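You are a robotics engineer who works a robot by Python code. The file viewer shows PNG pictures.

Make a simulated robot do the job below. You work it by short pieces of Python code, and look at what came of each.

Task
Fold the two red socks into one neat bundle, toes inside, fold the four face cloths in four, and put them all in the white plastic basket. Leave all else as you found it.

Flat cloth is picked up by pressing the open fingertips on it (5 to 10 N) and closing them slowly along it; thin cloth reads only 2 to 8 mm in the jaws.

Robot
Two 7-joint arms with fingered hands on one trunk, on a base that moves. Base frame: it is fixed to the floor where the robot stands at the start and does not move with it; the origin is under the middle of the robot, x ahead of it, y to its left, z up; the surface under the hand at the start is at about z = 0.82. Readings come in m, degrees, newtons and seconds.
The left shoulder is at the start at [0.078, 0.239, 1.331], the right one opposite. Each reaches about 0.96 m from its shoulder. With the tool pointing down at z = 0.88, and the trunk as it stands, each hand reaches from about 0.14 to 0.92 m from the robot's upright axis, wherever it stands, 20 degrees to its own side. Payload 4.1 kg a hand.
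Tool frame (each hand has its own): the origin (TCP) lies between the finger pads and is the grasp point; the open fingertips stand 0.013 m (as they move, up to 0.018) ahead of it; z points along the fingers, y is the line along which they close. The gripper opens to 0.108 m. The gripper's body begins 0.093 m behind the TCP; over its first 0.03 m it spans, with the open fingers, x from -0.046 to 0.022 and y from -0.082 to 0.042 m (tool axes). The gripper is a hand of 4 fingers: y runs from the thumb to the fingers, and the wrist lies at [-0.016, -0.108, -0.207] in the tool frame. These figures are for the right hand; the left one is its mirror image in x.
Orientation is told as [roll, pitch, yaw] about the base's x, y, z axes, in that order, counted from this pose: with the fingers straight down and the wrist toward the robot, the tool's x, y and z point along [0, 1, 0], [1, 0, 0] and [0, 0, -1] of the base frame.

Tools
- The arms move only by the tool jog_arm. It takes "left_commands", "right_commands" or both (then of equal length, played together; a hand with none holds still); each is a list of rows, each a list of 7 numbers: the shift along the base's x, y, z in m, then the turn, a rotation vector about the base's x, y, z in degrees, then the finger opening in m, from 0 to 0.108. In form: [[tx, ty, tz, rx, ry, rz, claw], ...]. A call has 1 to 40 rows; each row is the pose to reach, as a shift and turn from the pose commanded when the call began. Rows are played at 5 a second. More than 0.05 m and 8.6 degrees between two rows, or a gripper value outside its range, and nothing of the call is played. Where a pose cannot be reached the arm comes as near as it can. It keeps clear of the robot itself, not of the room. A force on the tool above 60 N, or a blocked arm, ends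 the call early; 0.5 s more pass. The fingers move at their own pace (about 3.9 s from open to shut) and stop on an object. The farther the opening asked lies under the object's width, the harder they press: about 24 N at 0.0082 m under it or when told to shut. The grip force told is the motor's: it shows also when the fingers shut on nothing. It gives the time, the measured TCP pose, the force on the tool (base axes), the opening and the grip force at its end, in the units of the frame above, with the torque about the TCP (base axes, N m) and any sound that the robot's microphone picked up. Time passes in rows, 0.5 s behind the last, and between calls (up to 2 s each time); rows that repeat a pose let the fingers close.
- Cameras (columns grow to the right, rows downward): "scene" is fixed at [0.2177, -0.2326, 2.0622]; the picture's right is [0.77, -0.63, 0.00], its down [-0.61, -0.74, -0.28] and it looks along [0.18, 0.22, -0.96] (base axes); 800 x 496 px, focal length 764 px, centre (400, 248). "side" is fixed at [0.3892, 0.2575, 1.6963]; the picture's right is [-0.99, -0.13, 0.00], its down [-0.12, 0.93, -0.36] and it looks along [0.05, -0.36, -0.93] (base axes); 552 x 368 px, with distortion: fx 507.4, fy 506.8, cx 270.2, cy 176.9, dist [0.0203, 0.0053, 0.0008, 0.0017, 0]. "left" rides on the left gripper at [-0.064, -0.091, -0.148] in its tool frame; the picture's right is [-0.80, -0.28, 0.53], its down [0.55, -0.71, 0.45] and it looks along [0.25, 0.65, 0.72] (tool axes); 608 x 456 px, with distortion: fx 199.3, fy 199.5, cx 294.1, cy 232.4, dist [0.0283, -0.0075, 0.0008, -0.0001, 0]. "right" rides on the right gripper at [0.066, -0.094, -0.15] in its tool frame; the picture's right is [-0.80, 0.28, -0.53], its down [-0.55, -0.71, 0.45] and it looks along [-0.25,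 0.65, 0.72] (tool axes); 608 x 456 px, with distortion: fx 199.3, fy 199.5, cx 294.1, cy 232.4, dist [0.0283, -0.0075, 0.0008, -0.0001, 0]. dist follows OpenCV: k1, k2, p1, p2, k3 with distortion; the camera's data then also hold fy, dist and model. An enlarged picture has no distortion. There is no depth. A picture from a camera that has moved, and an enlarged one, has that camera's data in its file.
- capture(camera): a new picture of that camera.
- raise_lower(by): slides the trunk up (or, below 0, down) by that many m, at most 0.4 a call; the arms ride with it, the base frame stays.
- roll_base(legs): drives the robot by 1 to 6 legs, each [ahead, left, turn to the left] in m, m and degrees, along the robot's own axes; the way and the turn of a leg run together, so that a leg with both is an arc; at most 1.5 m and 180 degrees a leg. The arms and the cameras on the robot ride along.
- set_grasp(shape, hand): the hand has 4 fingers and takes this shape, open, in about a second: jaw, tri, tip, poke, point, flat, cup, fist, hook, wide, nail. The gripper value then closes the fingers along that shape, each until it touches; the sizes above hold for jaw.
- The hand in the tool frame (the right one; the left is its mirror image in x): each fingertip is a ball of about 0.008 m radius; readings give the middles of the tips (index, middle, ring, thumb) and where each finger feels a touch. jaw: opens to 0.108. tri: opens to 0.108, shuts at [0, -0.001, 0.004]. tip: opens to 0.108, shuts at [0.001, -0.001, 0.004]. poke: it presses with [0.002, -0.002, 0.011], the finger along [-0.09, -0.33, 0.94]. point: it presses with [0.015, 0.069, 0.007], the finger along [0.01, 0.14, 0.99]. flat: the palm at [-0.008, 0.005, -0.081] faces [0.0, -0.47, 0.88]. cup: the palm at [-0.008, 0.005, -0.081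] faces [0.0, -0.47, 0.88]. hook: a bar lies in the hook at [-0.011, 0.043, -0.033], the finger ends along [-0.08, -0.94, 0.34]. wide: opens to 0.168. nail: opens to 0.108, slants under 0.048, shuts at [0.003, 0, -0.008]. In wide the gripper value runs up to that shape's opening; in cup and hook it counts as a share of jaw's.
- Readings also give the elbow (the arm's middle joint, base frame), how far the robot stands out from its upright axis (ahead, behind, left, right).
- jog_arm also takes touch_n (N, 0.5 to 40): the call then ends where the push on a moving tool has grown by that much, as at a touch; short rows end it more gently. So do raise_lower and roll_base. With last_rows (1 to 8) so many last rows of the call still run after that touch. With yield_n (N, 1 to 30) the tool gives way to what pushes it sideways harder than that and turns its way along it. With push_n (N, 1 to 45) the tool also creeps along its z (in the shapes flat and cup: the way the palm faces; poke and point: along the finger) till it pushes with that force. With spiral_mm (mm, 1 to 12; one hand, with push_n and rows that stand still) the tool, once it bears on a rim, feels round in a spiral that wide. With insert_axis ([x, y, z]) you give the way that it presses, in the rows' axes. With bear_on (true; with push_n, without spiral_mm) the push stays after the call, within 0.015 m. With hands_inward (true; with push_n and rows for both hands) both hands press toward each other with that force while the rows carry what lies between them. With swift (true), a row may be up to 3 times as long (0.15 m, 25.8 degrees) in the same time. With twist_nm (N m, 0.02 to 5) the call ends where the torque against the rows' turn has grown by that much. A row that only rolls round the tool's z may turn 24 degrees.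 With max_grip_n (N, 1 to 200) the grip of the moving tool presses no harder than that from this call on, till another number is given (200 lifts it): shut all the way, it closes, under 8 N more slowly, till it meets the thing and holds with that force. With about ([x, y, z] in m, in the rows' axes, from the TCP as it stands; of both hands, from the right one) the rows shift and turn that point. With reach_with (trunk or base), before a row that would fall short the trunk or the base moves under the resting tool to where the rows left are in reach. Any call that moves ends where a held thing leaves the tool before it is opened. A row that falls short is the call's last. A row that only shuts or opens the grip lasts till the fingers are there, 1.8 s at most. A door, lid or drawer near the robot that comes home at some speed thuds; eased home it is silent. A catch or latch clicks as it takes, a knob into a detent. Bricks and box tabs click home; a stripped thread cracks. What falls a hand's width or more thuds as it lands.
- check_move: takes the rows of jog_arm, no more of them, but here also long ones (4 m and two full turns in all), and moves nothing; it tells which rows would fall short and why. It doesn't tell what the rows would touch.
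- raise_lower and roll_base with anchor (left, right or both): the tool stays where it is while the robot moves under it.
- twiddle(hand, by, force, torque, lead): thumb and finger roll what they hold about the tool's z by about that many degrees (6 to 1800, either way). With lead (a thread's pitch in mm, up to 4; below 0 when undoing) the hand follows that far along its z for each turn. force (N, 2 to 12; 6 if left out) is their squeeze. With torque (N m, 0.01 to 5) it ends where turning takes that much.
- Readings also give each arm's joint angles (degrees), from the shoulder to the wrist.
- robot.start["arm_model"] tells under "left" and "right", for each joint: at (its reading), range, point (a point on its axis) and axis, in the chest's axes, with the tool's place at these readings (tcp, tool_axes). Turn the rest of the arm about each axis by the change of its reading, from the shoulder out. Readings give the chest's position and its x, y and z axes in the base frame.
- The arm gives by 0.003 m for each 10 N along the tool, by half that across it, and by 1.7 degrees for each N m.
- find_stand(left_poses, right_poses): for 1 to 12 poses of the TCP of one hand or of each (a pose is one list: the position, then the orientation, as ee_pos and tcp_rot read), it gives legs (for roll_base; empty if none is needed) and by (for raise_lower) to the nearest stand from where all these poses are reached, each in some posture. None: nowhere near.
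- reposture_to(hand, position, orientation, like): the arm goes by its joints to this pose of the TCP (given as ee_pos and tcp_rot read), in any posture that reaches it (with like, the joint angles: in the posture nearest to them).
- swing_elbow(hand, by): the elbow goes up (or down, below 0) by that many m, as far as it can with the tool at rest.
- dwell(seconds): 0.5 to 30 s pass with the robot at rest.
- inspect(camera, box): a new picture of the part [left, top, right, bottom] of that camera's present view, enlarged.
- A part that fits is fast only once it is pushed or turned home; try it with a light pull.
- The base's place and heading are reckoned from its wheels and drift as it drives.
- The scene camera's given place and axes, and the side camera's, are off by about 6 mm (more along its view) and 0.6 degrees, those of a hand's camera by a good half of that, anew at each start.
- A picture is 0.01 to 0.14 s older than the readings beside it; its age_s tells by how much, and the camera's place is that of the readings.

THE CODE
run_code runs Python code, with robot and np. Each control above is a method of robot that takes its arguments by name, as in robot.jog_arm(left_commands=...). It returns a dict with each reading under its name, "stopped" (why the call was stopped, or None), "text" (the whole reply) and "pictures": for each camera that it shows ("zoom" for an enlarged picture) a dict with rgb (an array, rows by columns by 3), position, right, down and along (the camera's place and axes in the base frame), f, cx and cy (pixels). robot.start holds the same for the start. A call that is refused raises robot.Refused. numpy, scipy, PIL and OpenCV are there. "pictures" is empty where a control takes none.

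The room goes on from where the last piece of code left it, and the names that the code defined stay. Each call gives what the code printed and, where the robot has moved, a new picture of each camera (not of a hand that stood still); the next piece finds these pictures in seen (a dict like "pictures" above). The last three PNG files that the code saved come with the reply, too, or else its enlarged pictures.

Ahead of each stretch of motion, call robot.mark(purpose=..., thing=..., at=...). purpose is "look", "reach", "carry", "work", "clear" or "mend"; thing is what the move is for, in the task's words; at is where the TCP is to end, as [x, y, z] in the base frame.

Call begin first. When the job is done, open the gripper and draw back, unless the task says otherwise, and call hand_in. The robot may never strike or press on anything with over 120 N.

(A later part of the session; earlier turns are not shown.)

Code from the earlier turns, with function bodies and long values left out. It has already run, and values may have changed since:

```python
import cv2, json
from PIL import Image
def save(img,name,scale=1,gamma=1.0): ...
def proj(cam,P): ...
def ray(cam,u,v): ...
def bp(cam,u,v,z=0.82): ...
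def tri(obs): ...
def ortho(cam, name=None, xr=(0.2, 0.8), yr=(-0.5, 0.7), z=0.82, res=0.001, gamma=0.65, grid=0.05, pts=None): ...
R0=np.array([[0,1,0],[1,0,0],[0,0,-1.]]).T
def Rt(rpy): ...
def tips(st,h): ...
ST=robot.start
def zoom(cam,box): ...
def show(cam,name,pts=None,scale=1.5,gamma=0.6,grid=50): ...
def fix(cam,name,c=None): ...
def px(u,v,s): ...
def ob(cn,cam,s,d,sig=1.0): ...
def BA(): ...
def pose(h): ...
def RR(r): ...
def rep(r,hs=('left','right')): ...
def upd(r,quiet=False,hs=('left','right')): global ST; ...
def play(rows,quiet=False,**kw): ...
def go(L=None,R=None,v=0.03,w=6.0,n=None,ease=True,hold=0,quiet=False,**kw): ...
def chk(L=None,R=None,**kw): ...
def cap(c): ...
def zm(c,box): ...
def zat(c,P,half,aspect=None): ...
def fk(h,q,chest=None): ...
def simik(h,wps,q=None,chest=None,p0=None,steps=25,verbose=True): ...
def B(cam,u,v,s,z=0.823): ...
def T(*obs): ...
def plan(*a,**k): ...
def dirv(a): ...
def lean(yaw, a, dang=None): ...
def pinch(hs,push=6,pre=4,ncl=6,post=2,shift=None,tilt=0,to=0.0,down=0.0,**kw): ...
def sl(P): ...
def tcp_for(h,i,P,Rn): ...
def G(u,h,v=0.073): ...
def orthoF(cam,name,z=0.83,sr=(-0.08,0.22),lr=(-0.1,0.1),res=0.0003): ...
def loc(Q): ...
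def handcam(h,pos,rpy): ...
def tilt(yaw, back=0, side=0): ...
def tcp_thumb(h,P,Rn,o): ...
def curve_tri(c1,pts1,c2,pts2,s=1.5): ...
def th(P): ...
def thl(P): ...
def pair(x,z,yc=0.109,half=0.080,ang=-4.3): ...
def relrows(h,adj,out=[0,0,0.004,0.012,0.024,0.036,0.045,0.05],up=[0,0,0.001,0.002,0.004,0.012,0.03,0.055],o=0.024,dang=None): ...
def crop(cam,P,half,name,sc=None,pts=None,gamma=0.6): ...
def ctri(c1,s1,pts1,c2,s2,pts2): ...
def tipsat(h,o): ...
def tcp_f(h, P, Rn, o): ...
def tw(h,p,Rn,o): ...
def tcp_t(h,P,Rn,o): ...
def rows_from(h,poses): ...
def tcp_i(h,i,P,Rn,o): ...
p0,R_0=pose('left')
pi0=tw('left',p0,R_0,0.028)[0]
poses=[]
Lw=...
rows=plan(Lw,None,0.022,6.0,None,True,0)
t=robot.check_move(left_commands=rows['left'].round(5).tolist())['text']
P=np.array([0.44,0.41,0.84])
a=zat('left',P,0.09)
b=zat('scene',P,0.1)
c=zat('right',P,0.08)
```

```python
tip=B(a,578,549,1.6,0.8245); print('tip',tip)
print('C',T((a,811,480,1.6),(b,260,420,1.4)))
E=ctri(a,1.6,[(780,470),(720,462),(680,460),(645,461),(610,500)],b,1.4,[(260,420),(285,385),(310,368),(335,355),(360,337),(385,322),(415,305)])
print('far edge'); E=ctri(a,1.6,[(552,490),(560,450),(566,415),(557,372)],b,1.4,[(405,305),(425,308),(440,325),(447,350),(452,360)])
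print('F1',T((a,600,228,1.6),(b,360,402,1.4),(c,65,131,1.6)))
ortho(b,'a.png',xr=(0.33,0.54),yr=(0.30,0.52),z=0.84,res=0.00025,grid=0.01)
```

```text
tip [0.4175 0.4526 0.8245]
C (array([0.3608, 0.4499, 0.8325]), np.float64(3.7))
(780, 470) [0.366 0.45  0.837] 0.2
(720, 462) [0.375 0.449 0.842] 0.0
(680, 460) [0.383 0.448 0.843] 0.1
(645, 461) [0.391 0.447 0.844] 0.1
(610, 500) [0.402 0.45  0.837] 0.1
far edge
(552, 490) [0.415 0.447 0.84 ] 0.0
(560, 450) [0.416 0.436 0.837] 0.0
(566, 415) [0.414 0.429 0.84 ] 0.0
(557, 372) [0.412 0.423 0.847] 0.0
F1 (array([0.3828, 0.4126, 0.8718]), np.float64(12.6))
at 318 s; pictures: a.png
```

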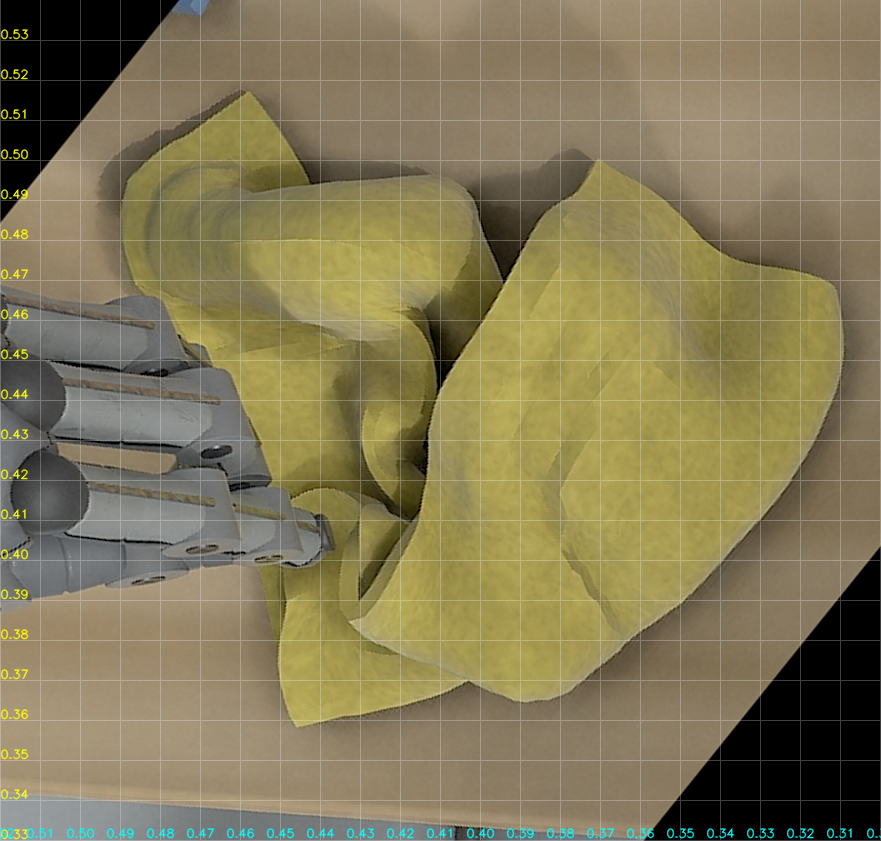

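```python
A=T((b,810,325,1.4),(c,876,561,1.6)); print('A',A); A=A[0]
print('second edge'); E=ctri(b,1.4,[(816,375),(810,430),(812,465),(832,505),(845,530)],c,1.6,[(876,561),(860,600),(825,638),(797,662),(795,690),(798,725)])
print('top edge'); E=ctri(b,1.4,[(780,327),(745,320),(700,325),(640,335)],c,1.6,[(876,561),(835,520),(800,470),(750,420),(690,370),(600,320),(520,280)])
print('dip',T((b,750,480,1.4),(c,650,595,1.6)))
for yw in (-125,-140,-155):
    Rn=lean(yw,-6); pa=tcp_t('left',[A[0],A[1],0.8285]+0.008*dirv(-170),Rn,0.03)
    print(yw,tw('left',pa,Rn,0.03).round(3).tolist())
    chk(L=[([0.44,0.42,0.93],lean(-95,-10),0.03),(pa+[0,0,0.06],Rn,0.03),(pa,Rn,0.03)],v=0.025,w=7)
    q=simik('left',[([0.44,0.42,0.93],lean(-95,-10)),(pa,Rn)])
```

```text
A (array([0.503 , 0.3744, 0.8315]), np.float64(2.0))
second edge
(816, 375) [0.496 0.365 0.821] 0.1
(810, 430) [0.485 0.355 0.816] 0.1
(812, 465) [0.481 0.345 0.816] 4.6
(832, 505) [0.473 0.323 0.835] 4.2
(845, 530) [0.469 0.309 0.847] 3.7
top edge
(780, 327) [0.492 0.373 0.844] 0.1
(745, 320) [0.483 0.376 0.855] 0.1
(700, 325) [0.47  0.377 0.867] 0.1
(640, 335) [0.453 0.381 0.873] 0.1
dip (array([0.4557, 0.3431, 0.8378]), np.float64(7.9))
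-125 [[0.46, 0.341, 0.832], [0.474, 0.33, 0.832], [0.489, 0.321, 0.835], [0.495, 0.373, 0.828]]
14 rows
every row is in reach
left fingertips at the last pose, as now bent (base frame): [[0.465, 0.353, 0.829], [0.491, 0.351, 0.834], [0.502, 0.34, 0.834], [0.474, 0.353, 0.836]]
left [0.44 0.42 0.93] err 0.000 q [  53.   76. -113.   80.   -7.   52.   36.] elbow [0.257 0.58  1.377] wrist [0.469 0.561 1.115]
left [0.48  0.355 0.834] err 0.000 q [  56.   51. -120.   54.  -17.   63.   27.] elbow [0.354 0.478 1.287] wrist [0.567 0.452 1.028]
-140 [[0.453, 0.351, 0.832], [0.464, 0.337, 0.832], [0.476, 0.324, 0.835], [0.495, 0.373, 0.828]]
16 rows
every row is in reach
left fingertips at the last pose, as now bent (base frame): [[0.461, 0.361, 0.829], [0.485, 0.353, 0.834], [0.493, 0.339, 0.834], [0.469, 0.359, 0.836]]
left [0.44 0.42 0.93] err 0.000 q [  53.   76. -113.   80.   -7.   52.   36.] elbow [0.257 0.58  1.377] wrist [0.469 0.561 1.115]
left [0.476 0.359 0.834] err 0.000 q [  58.   47. -123.   50.  -24.   70.   20.] elbow [0.37  0.458 1.284] wrist [0.585 0.43  1.028]
-155 [[0.448, 0.363, 0.832], [0.456, 0.346, 0.832], [0.464, 0.331, 0.835], [0.495, 0.373, 0.828]]
18 rows
every row is in reach
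left fingertips at the last pose, as now bent (base frame): [[0.459, 0.371, 0.829], [0.481, 0.356, 0.834], [0.485, 0.341, 0.834], [0.466, 0.366, 0.836]]
left [0.44 0.42 0.93] err 0.000 q [  53.   76. -113.   80.   -7.   52.   36.] elbow [0.257 0.58  1.377] wrist [0.469 0.561 1.115]
left [0.473 0.365 0.834] err 0.000 q [  60.   44. -125.   48.  -31.   74.   13.] elbow [0.384 0.439 1.285] wrist [0.597 0.405 1.028]
at 318 s; pictures: scene, side
```

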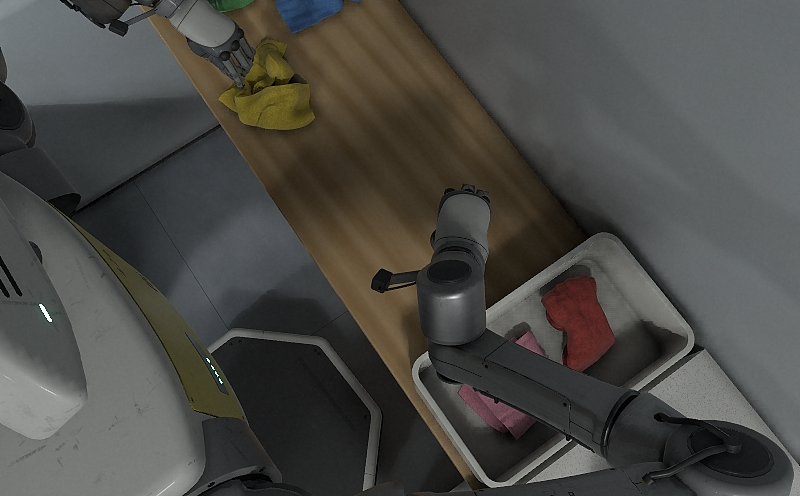

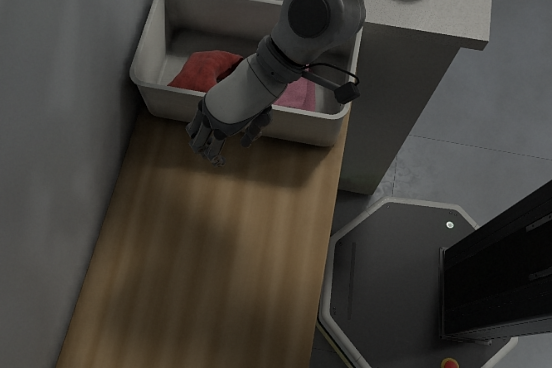

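```python
Rn=lean(-142,-8); o=0.034
pa=tcp_t('left',[0.4975,0.3725,0.8275],Rn,o); print(tw('left',pa,Rn,o).round(3))
Lw=[([0.435,0.425,0.925],lean(-92,-12),o),(pa+[0,0.004,0.075],lean(-135,-4),o),(pa+[0,0,0.02],lean(-142,-2),o),(pa,Rn,o)]
rows=plan(Lw,None,0.02,7.0,None,True,0); rows['left'][1:,6]=o; rows['left'][0,6]=0.0
robot.mark(purpose='mend',thing='yellow face cloth: take the other corner',at=pa.round(3).tolist())
r=play(rows)
print(tips(ST,'left').round(4))
P=np.array([0.485,0.362,0.835])
a=zat('left',P,0.05); c=zat('right',P,0.05); show(a,'a.png',[],1.5); show(c,'b.png',[],1.5)
```

```text
[[0.451 0.35  0.834]
 [0.462 0.335 0.834]
 [0.473 0.322 0.836]
 [0.498 0.372 0.828]]
t 321.4 stopped: None
  left [0.4775, 0.3591, 0.8374] [0.1, -7.9, -141.9] F [0.3, 2.1, 11.4] w 0.0329 g 0.0 q [56.9, 47.1, -120.3, 48.3, -26.3, 73.5, 19.4]
  | left joints allow a turn about the tool's z of: [190.0, -270.0]
[[0.4519 0.351  0.8366]
 [0.4638 0.3355 0.8358]
 [0.4749 0.3227 0.8406]
 [0.4969 0.3716 0.8313]]
at 321 s; pictures: scene, left, side, a.png, b.png
```

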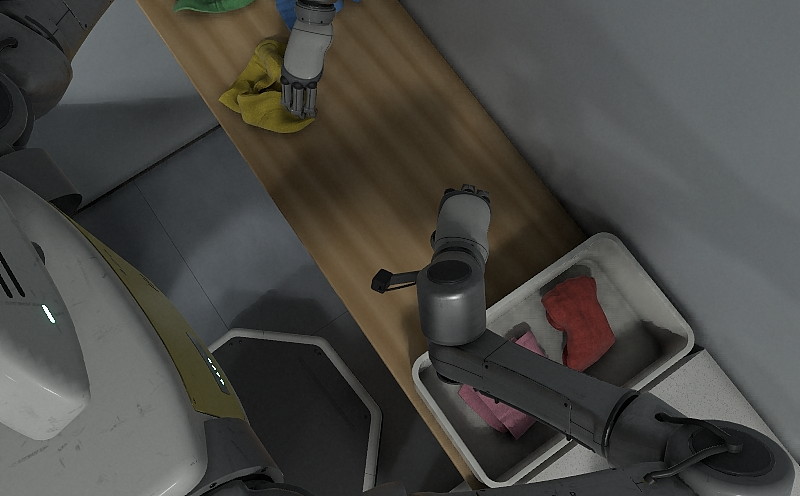

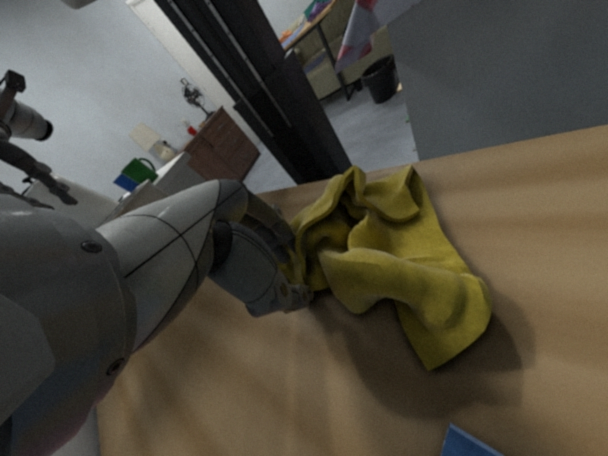

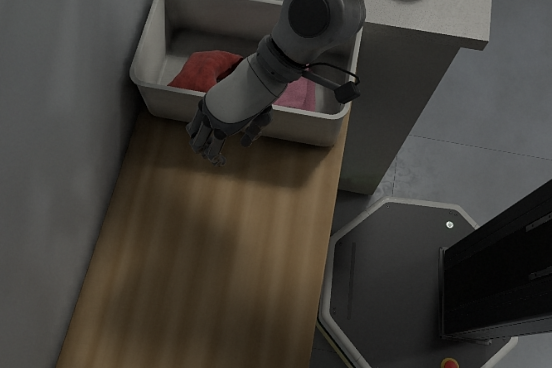

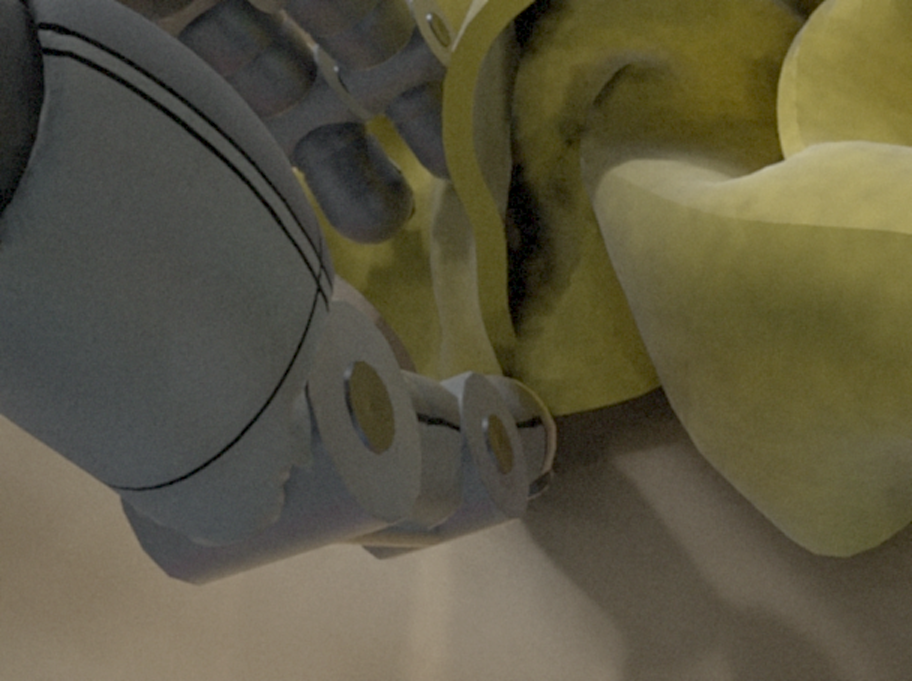

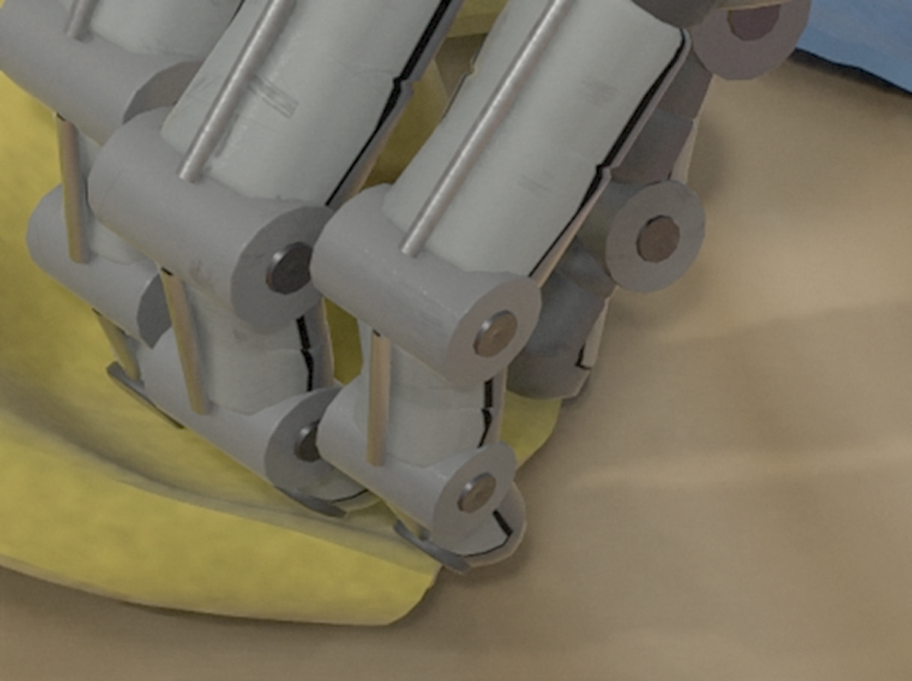

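```python
r=pinch(['left'],push=7,pre=1,ncl=7,post=3)
print(tips(ST,'left').round(4))
a=zat('left',P,0.05); show(a,'a.png',[],1.5)
```

```text
t 325.1 stopped: None
  left [0.4767, 0.3587, 0.8357] [0.0, -8.1, -141.9] F [-1.2, -0.4, 6.4] w 0.0056 g 24.2 q [56.7, 46.9, -120.3, 48.0, -26.3, 73.7, 19.4]
  | left_mean force: [-0.53, -0.59, 6.71]
  | right_mean force: [-0.63, -0.28, -0.63]
  | left joints allow a turn about the tool's z of: [190.0, -270.0]
[[0.463  0.3566 0.8329]
 [0.4746 0.3446 0.8344]
 [0.4883 0.3339 0.8372]
 [0.4789 0.3631 0.8345]]
at 325 s; pictures: scene, left, side, a.png
```

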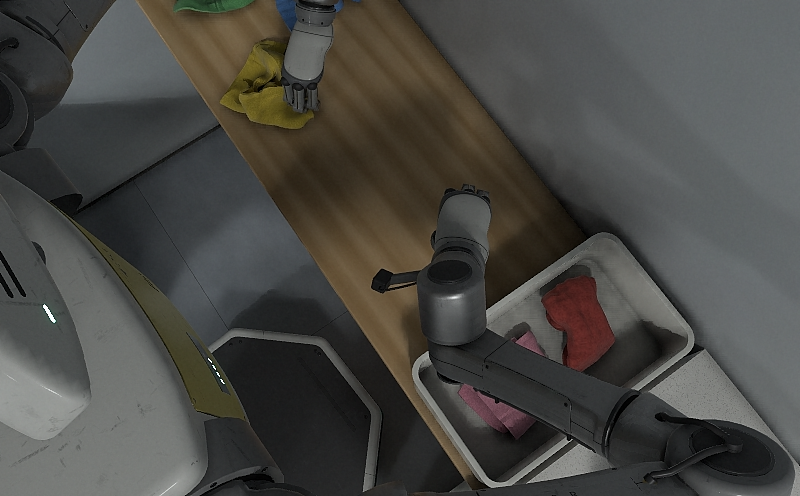

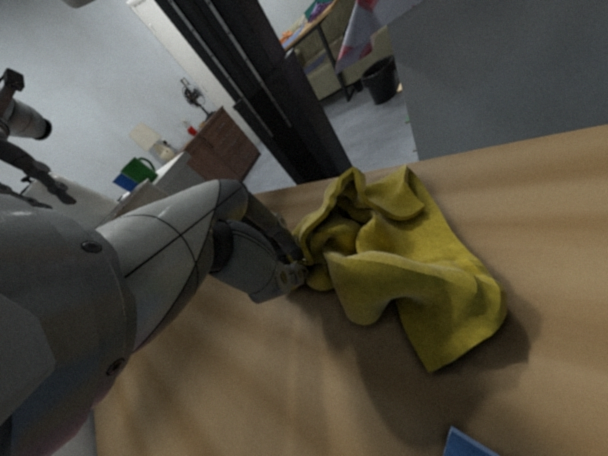

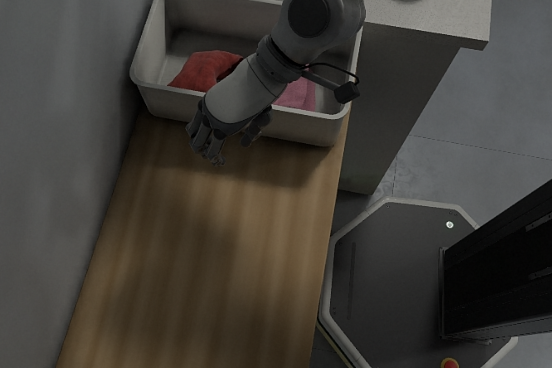

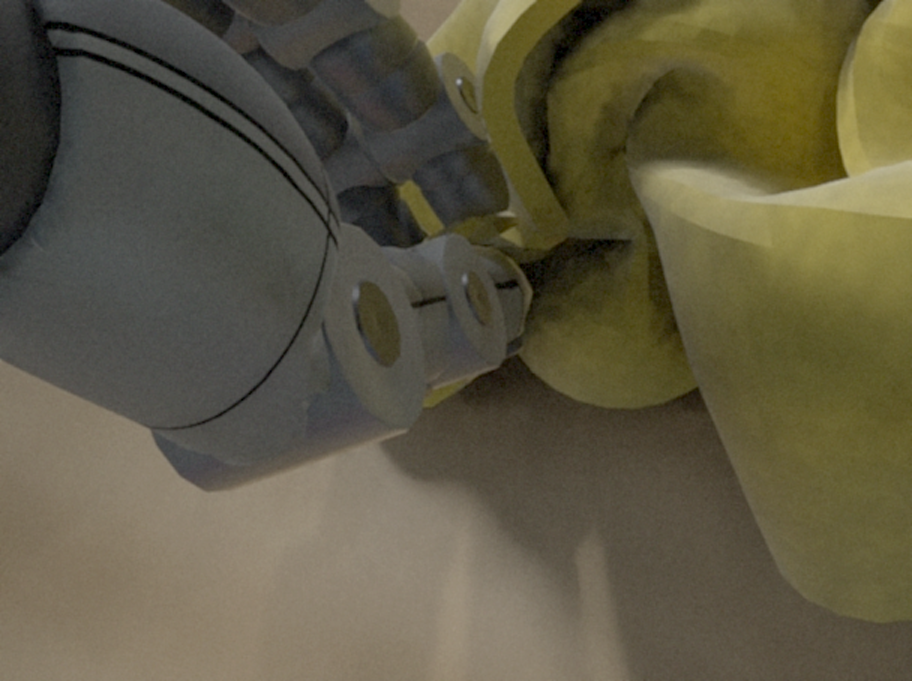

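```python
Lw=[([0.478,0.358,0.90],lean(-138,-9),0),([0.48,0.33,1.04],lean(-105,-10),0),([0.492,0.25,1.135],lean(-70,-10),0),([0.505,0.15,1.15],lean(-50,-10),0)]
rows=plan(Lw,None,0.02,6.0,None,True,0)
t=robot.check_move(left_commands=rows['left'].round(5).tolist())['text']; print(t[:200])
if 'every row is in reach' in t:
    robot.mark(purpose='carry',thing='yellow face cloth to the folding place',at=[0.505,0.15,1.15])
    r=play(rows)
    P=np.array([0.5,0.15,0.97])
    a=zat('left',P,0.15); b=zat('right',P,0.2); c=zat('scene',P,0.14)
    for k,n in ((a,'a'),(b,'b'),(c,'c')): show(k,n+'.png',[],1.5)
```

```text
every row is in reach
left fingertips at the last pose, as now bent (base frame): [[0.507, 0.137, 1.146], [0.519, 0.148, 1.147], [0.529, 0.163, 1.149], [0.5, 0.152, 1.146]]
t 330.4 stopped: None
  left [0.5047, 0.1489, 1.1484] [0.1, -10.0, -50.1] F [0.5, 0.0, -0.4] w 0.0035 g 23.9 q [95.5, 74.1, -129.8, 131.2, -14.3, -19.0, 104.2]
  | left joints allow a turn about the tool's z of: [360.0, -60.0]
at 333 s; pictures: scene, left, side, a.png, b.png, c.png
```

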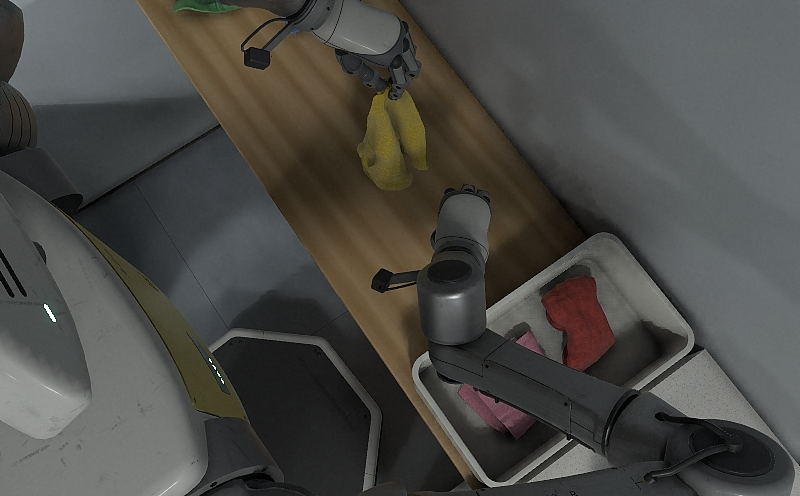

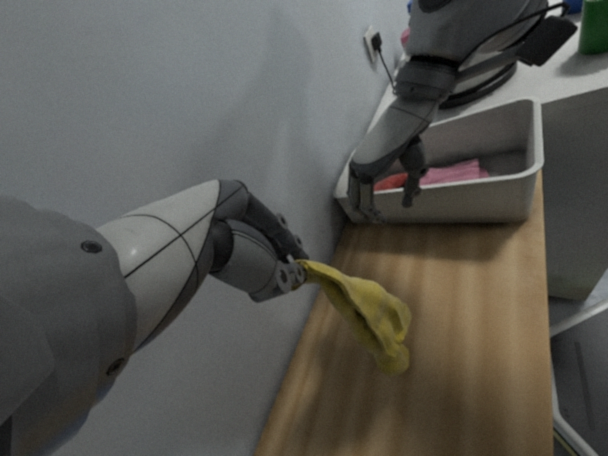

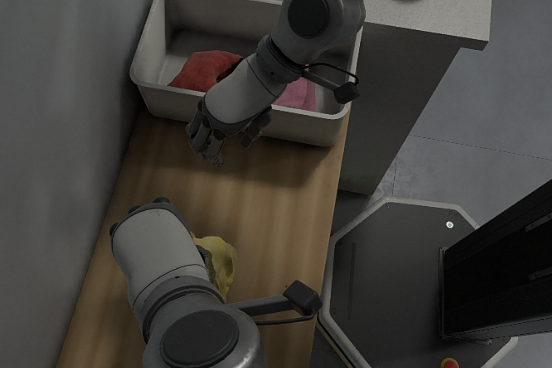

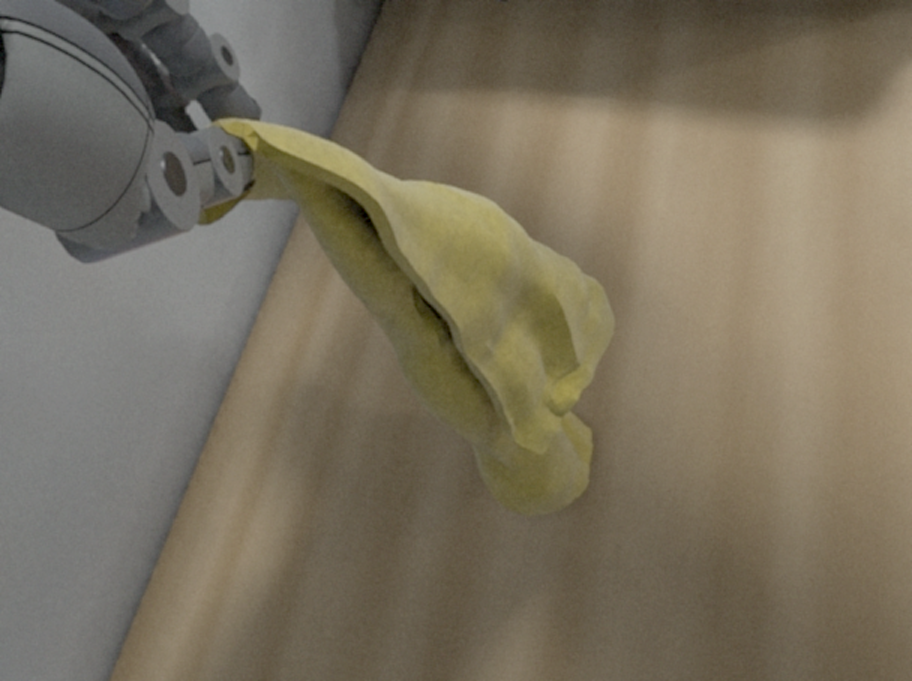

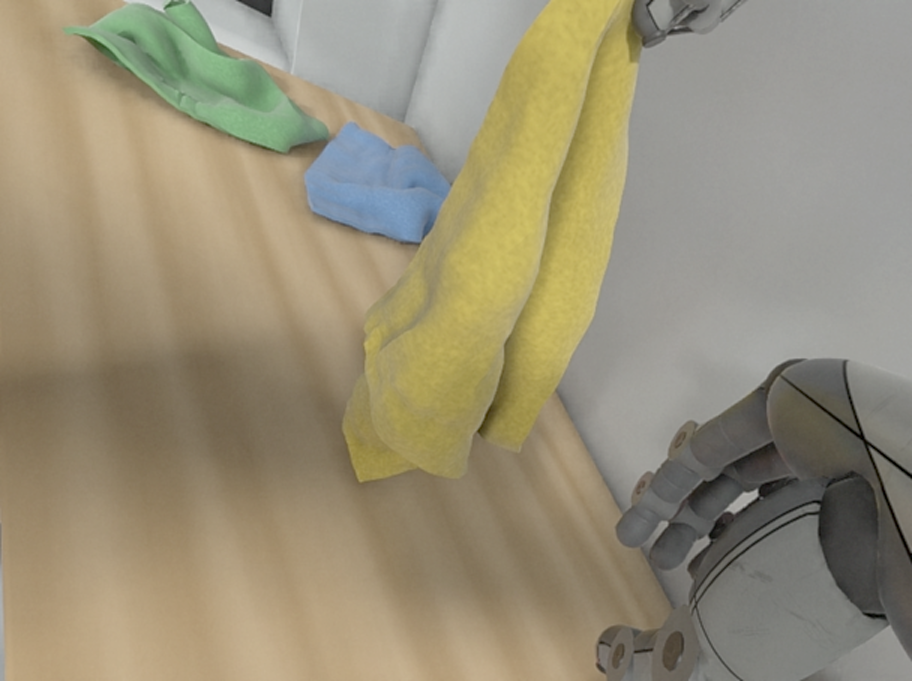

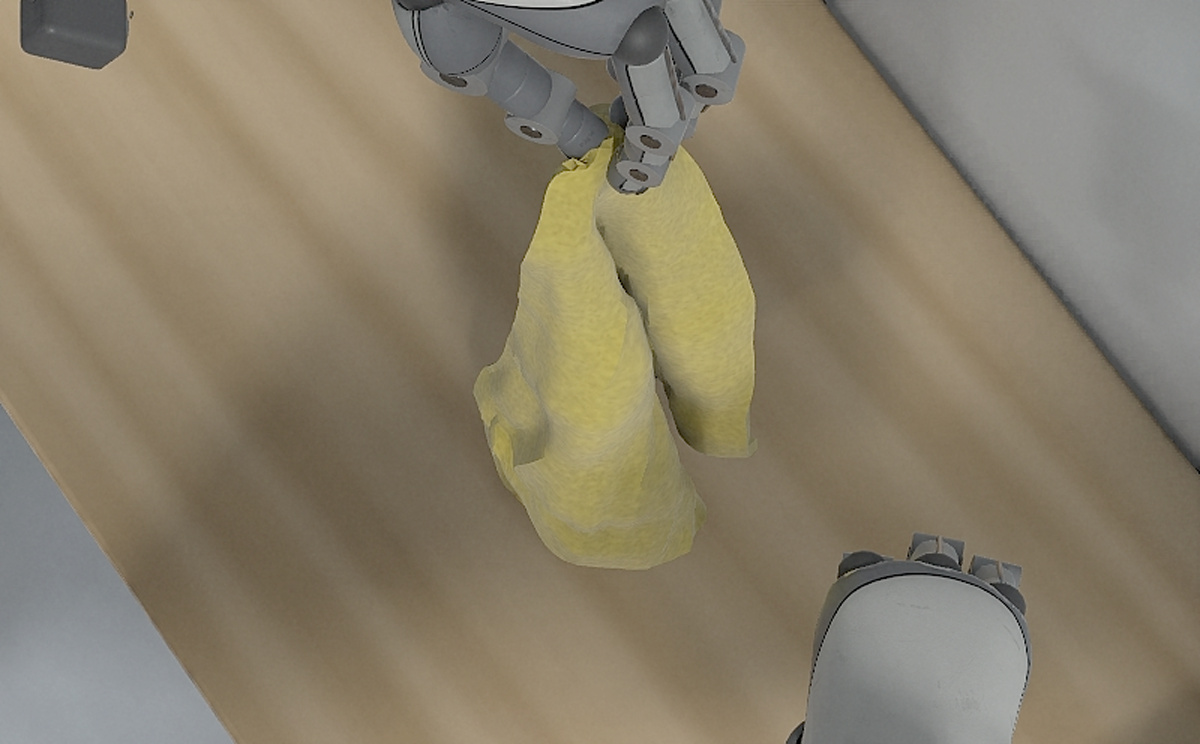

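```python
P=np.array([0.49,0.14,0.91])
a=zat('left',P,0.085); b=zat('right',P,0.1); c=zat('scene',P,0.075); d=zat('side',P,0.075)
show(a,'a.png',[],1.6,gamma=0.55); show(b,'b.png',[],1.6,gamma=0.55); 
im=np.hstack([cv2.resize(show(c,None,[],1.0,gamma=0.55),(800,496)),cv2.resize(show(d,None,[],1.0,gamma=0.55),(744,496))]); Image.fromarray(im).save('c.png'); print(c['rgb'].shape,d['rgb'].shape)
```

```text
(496, 800, 3) (372, 552, 3)
at 335 s; pictures: a.png, b.png, c.png
```

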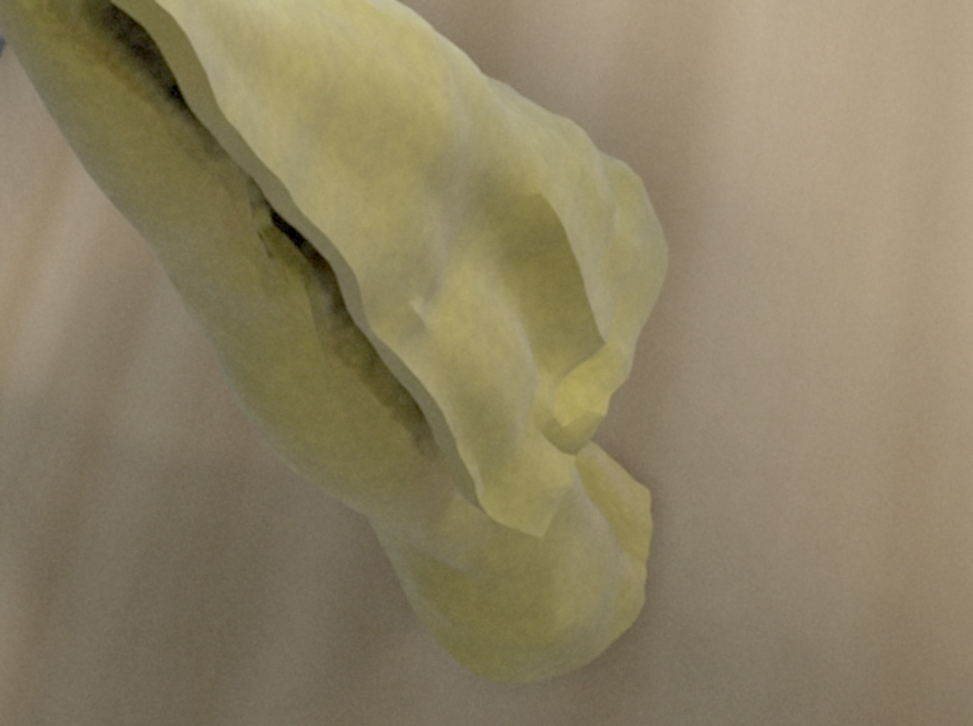

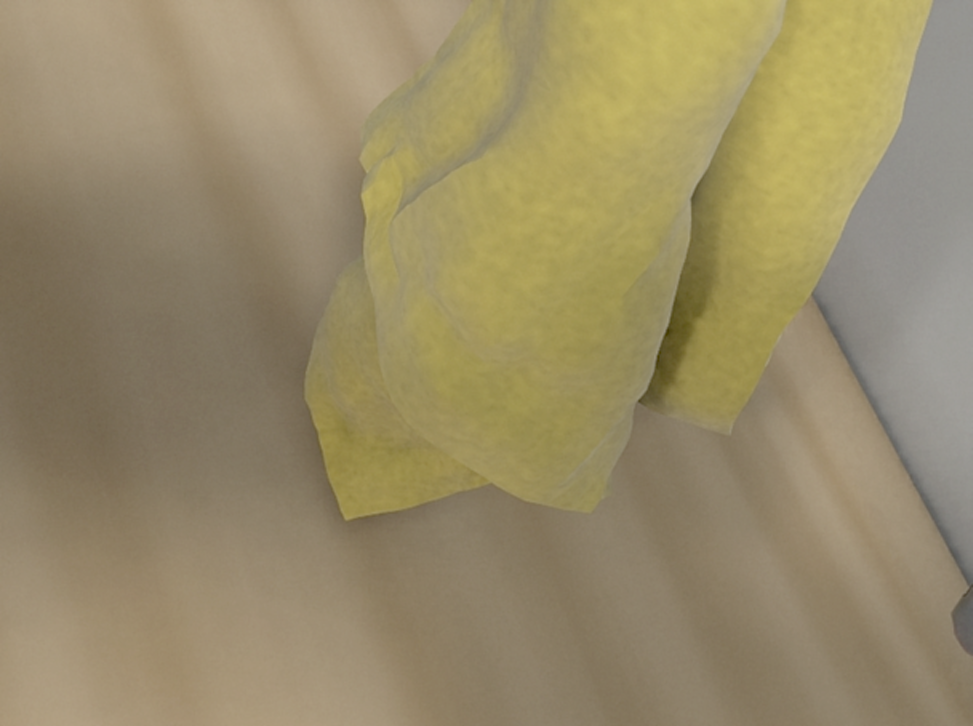

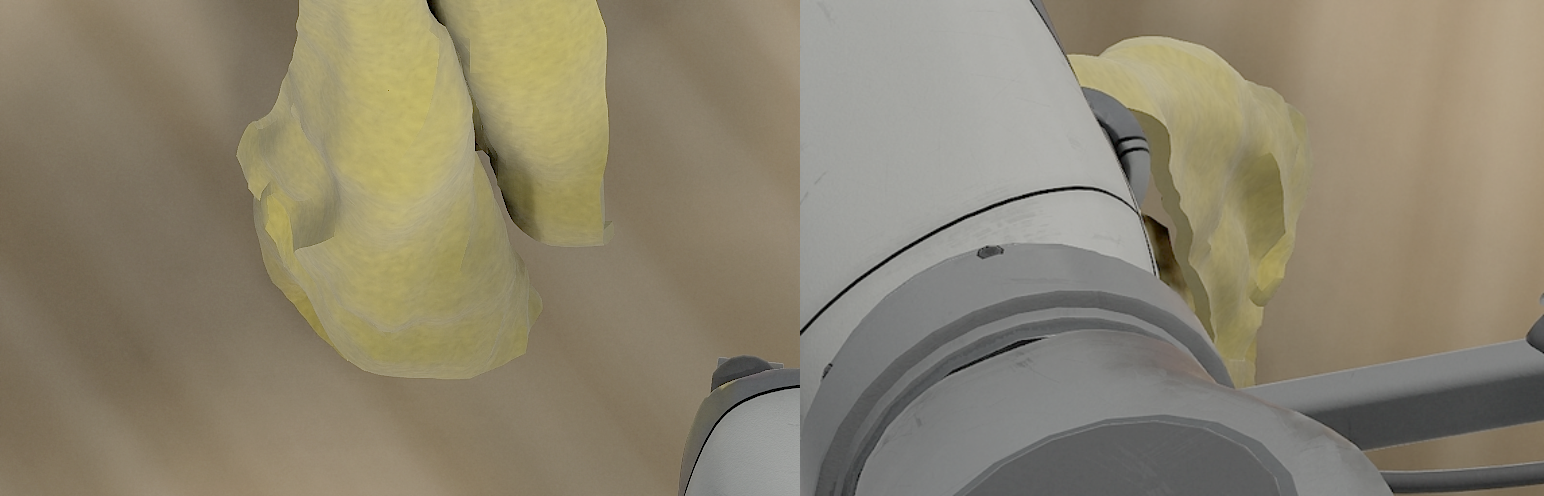

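```python
D=T((b,731,433,1.6),(c,607,243,1.0)); print('D',D); D=D[0]
e=zat('right',D+[0,0.01,0.02],0.06); f=zat('scene',D+[0,0.01,0.02],0.045); g=zat('left',D+[0,0.01,0.02],0.07)
show(e,'a.png',[D],1.5,gamma=0.55); show(f,'b.png',[D],1.3,gamma=0.55); show(g,'c.png',[D],1.5,gamma=0.55)
```

```text
D (array([0.5336, 0.0932, 0.9352]), np.float64(3.8))
at 335 s; pictures: a.png, b.png, c.png
```

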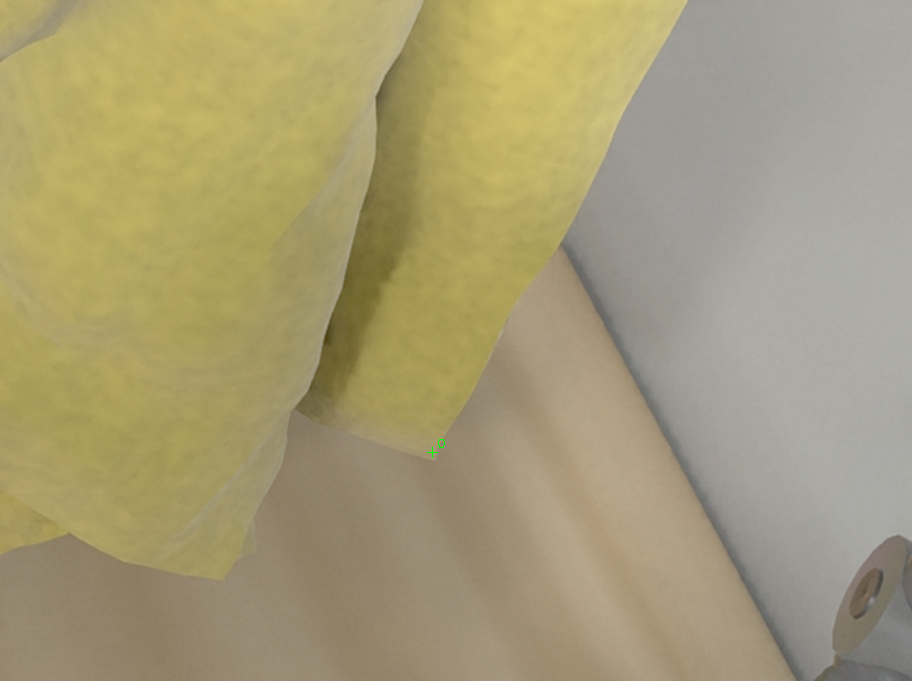

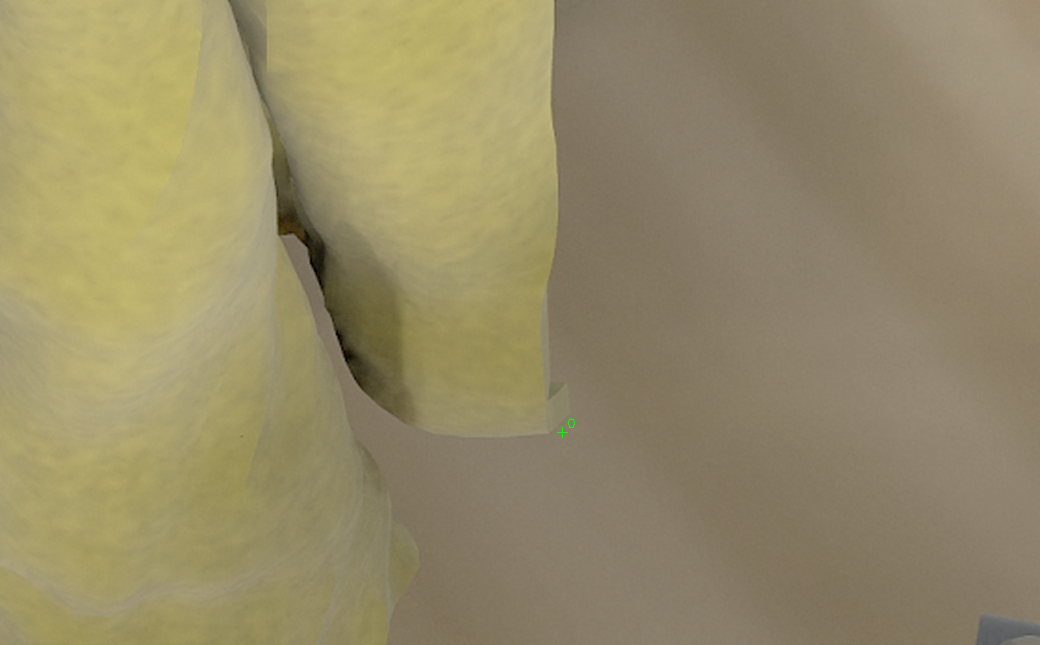

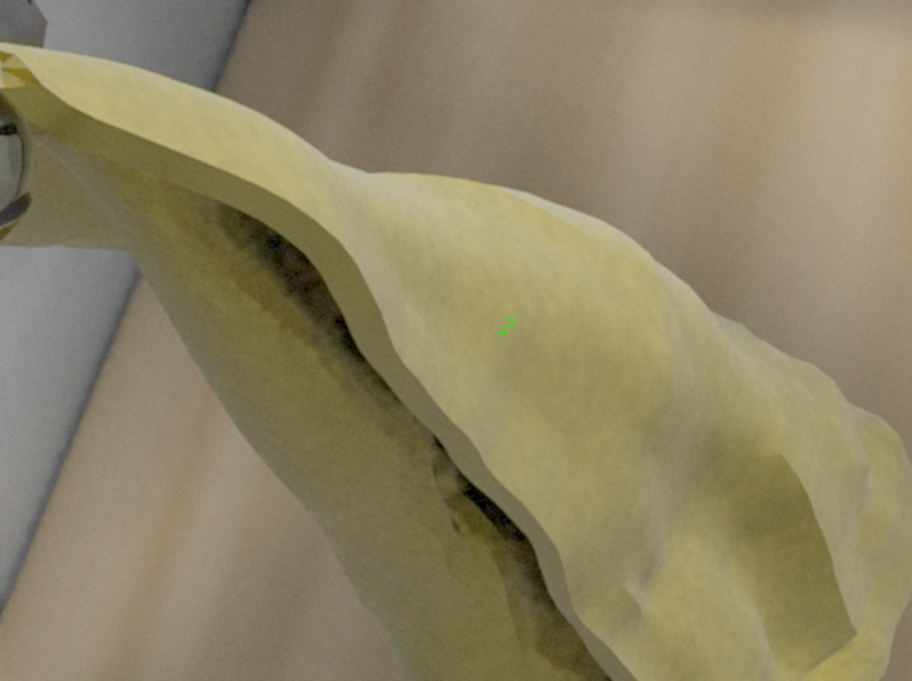

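```python
print('side edge'); E1=ctri(e,1.5,[(436,459),(470,400),(505,325),(560,245),(612,140)],f,1.3,[(550,436),(549,380),(547,300),(557,210),(553,100),(554,0)])
print('bottom edge'); E2=ctri(f,1.3,[(520,435),(480,436),(420,428),(365,392),(335,320)],e,1.5,[(440,461),(380,441),(330,421),(297,408),(260,390)])
for z in (0.93,0.94,0.95): print(z,B(f,568,384,1.3,z).round(4))
h=zat('side',D+[0,0.01,0.02],0.06); show(h,'a.png',[D],1.3)
```

```text
side edge
(436, 459) [0.532 0.092 0.936] 6.8
(470, 400) [0.525 0.087 0.96 ] 0.1
(505, 325) [0.529 0.093 0.972] 0.1
(560, 245) [0.526 0.091 0.994] 0.1
(612, 140) [0.536 0.102 1.006] 0.0
bottom edge
(520, 435) [0.53  0.098 0.932] 0.1
(480, 436) [0.525 0.101 0.931] 0.0
(420, 428) [0.52  0.108 0.928] 0.2
(365, 392) [0.52  0.12  0.919] 0.1
(335, 320) [0.53  0.135 0.902] 11.1
0.93 [0.5403 0.0998 0.93  ]
0.94 [0.5375 0.0969 0.94  ]
0.95 [0.5346 0.0939 0.95  ]
at 335 s; pictures: a.png
```

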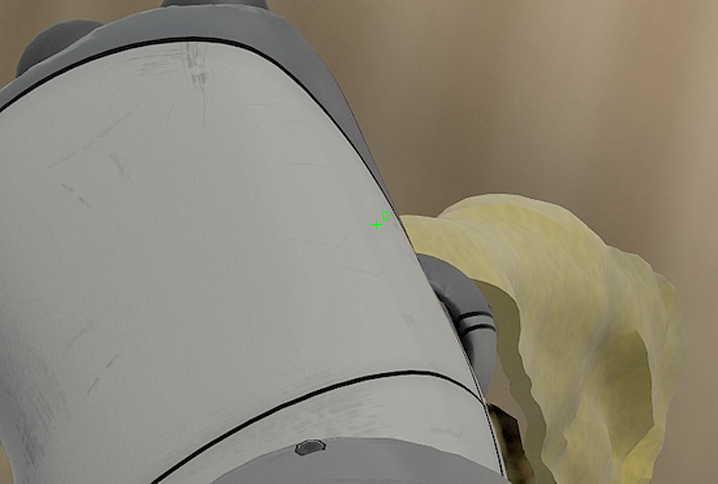

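```python
up=0.09; G=np.array([0.524,0.101,0.946+up]); Rg=tilt(32,0,-72); zt=(Rg.as_matrix()@R0)[:,2]; yt=(Rg.as_matrix()@R0)[:,1]
pl,Rl=pose('left')
Lw=[(pl+[0,0,up*0.55],Rl,0),(pl+[0,0,up],Rl,0)]
Rw=[([0.52,-0.01,1.05],tilt(35,-5,-38),0.032),(G-0.06*zt+0.004*yt,Rg,0.032)]
chk(L=Lw+[Lw[-1]],R=Rw+[(G+0.004*yt,Rg,0.032)],v=0.02)
q=simik('right',[(w[0],w[1]) for w in Rw]+[(G,Rg)]); print(ST['right_elbow'])
```

```text
17 rows
every row is in reach
left fingertips at the last pose, as now bent (base frame): [[0.505, 0.135, 1.236], [0.519, 0.149, 1.237], [0.528, 0.164, 1.239], [0.501, 0.152, 1.237]]
right fingertips at the last pose, as now bent (base frame): [[0.543, 0.121, 1.043], [0.547, 0.116, 1.025], [0.552, 0.108, 1.01], [0.506, 0.092, 1.033]]
right [ 0.52 -0.01  1.05] err 0.000 q [  63.   54. -100.  109.    0.   -5.  115.] elbow [ 0.378 -0.474  1.336] wrist [ 0.501 -0.194  1.193]
right [0.558 0.055 1.055] err 0.000 q [ 53.  40. -91.  86.  16.  25. 120.] elbow [ 0.382 -0.414  1.248] wrist [ 0.573 -0.174  1.103]
right [0.524 0.101 1.036] err 0.000 q [ 49.  35. -88.  88.  15.  18. 117.] elbow [ 0.372 -0.393  1.215] wrist [ 0.539 -0.127  1.084]
[0.415, -0.429, 1.359]
at 335 s; pictures: scene, side
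```

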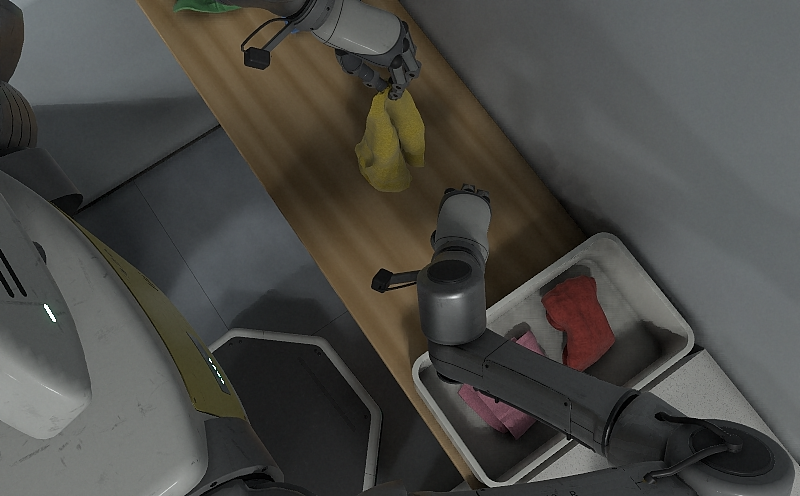

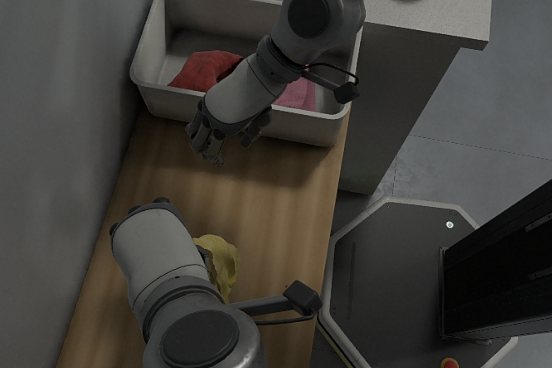

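```python
robot.mark(purpose='reach',thing='yellow face cloth, second corner',at=G.round(3).tolist())
r=go(L=Lw,R=Rw,v=0.02,w=6)
r=upd(robot.dwell(seconds=1.0),True)
e=zat('right',G,0.06); f=zat('scene',G,0.055); h=zat('side',G,0.06)
show(e,'a.png',[G],1.5,gamma=0.55); show(f,'b.png',[G],1.3,gamma=0.55); show(h,'c.png',[G],1.5,gamma=0.55)
```

```text
t 338.3 stopped: None
  left [0.5052, 0.1499, 1.2383] [0.1, -10.1, -50.1] F [-0.9, 1.0, 1.0] w 0.0035 g 23.7 q [116.8, 77.8, -140.4, 136.1, -1.4, -13.3, 100.2]
  right [0.558, 0.055, 1.054] [72.0, -0.1, 31.9] F [-4.4, 0.8, 2.0] w 0.0311 g 0.0 q [53.0, 40.2, -90.2, 86.7, 15.9, 23.8, 118.9]
  | left joints allow a turn about the tool's z of: [360.0, -30.0]
  | right joints allow a turn about the tool's z of: [60.0, -80.0]
at 339 s; pictures: scene, right, left, side, a.png, b.png, c.png
```

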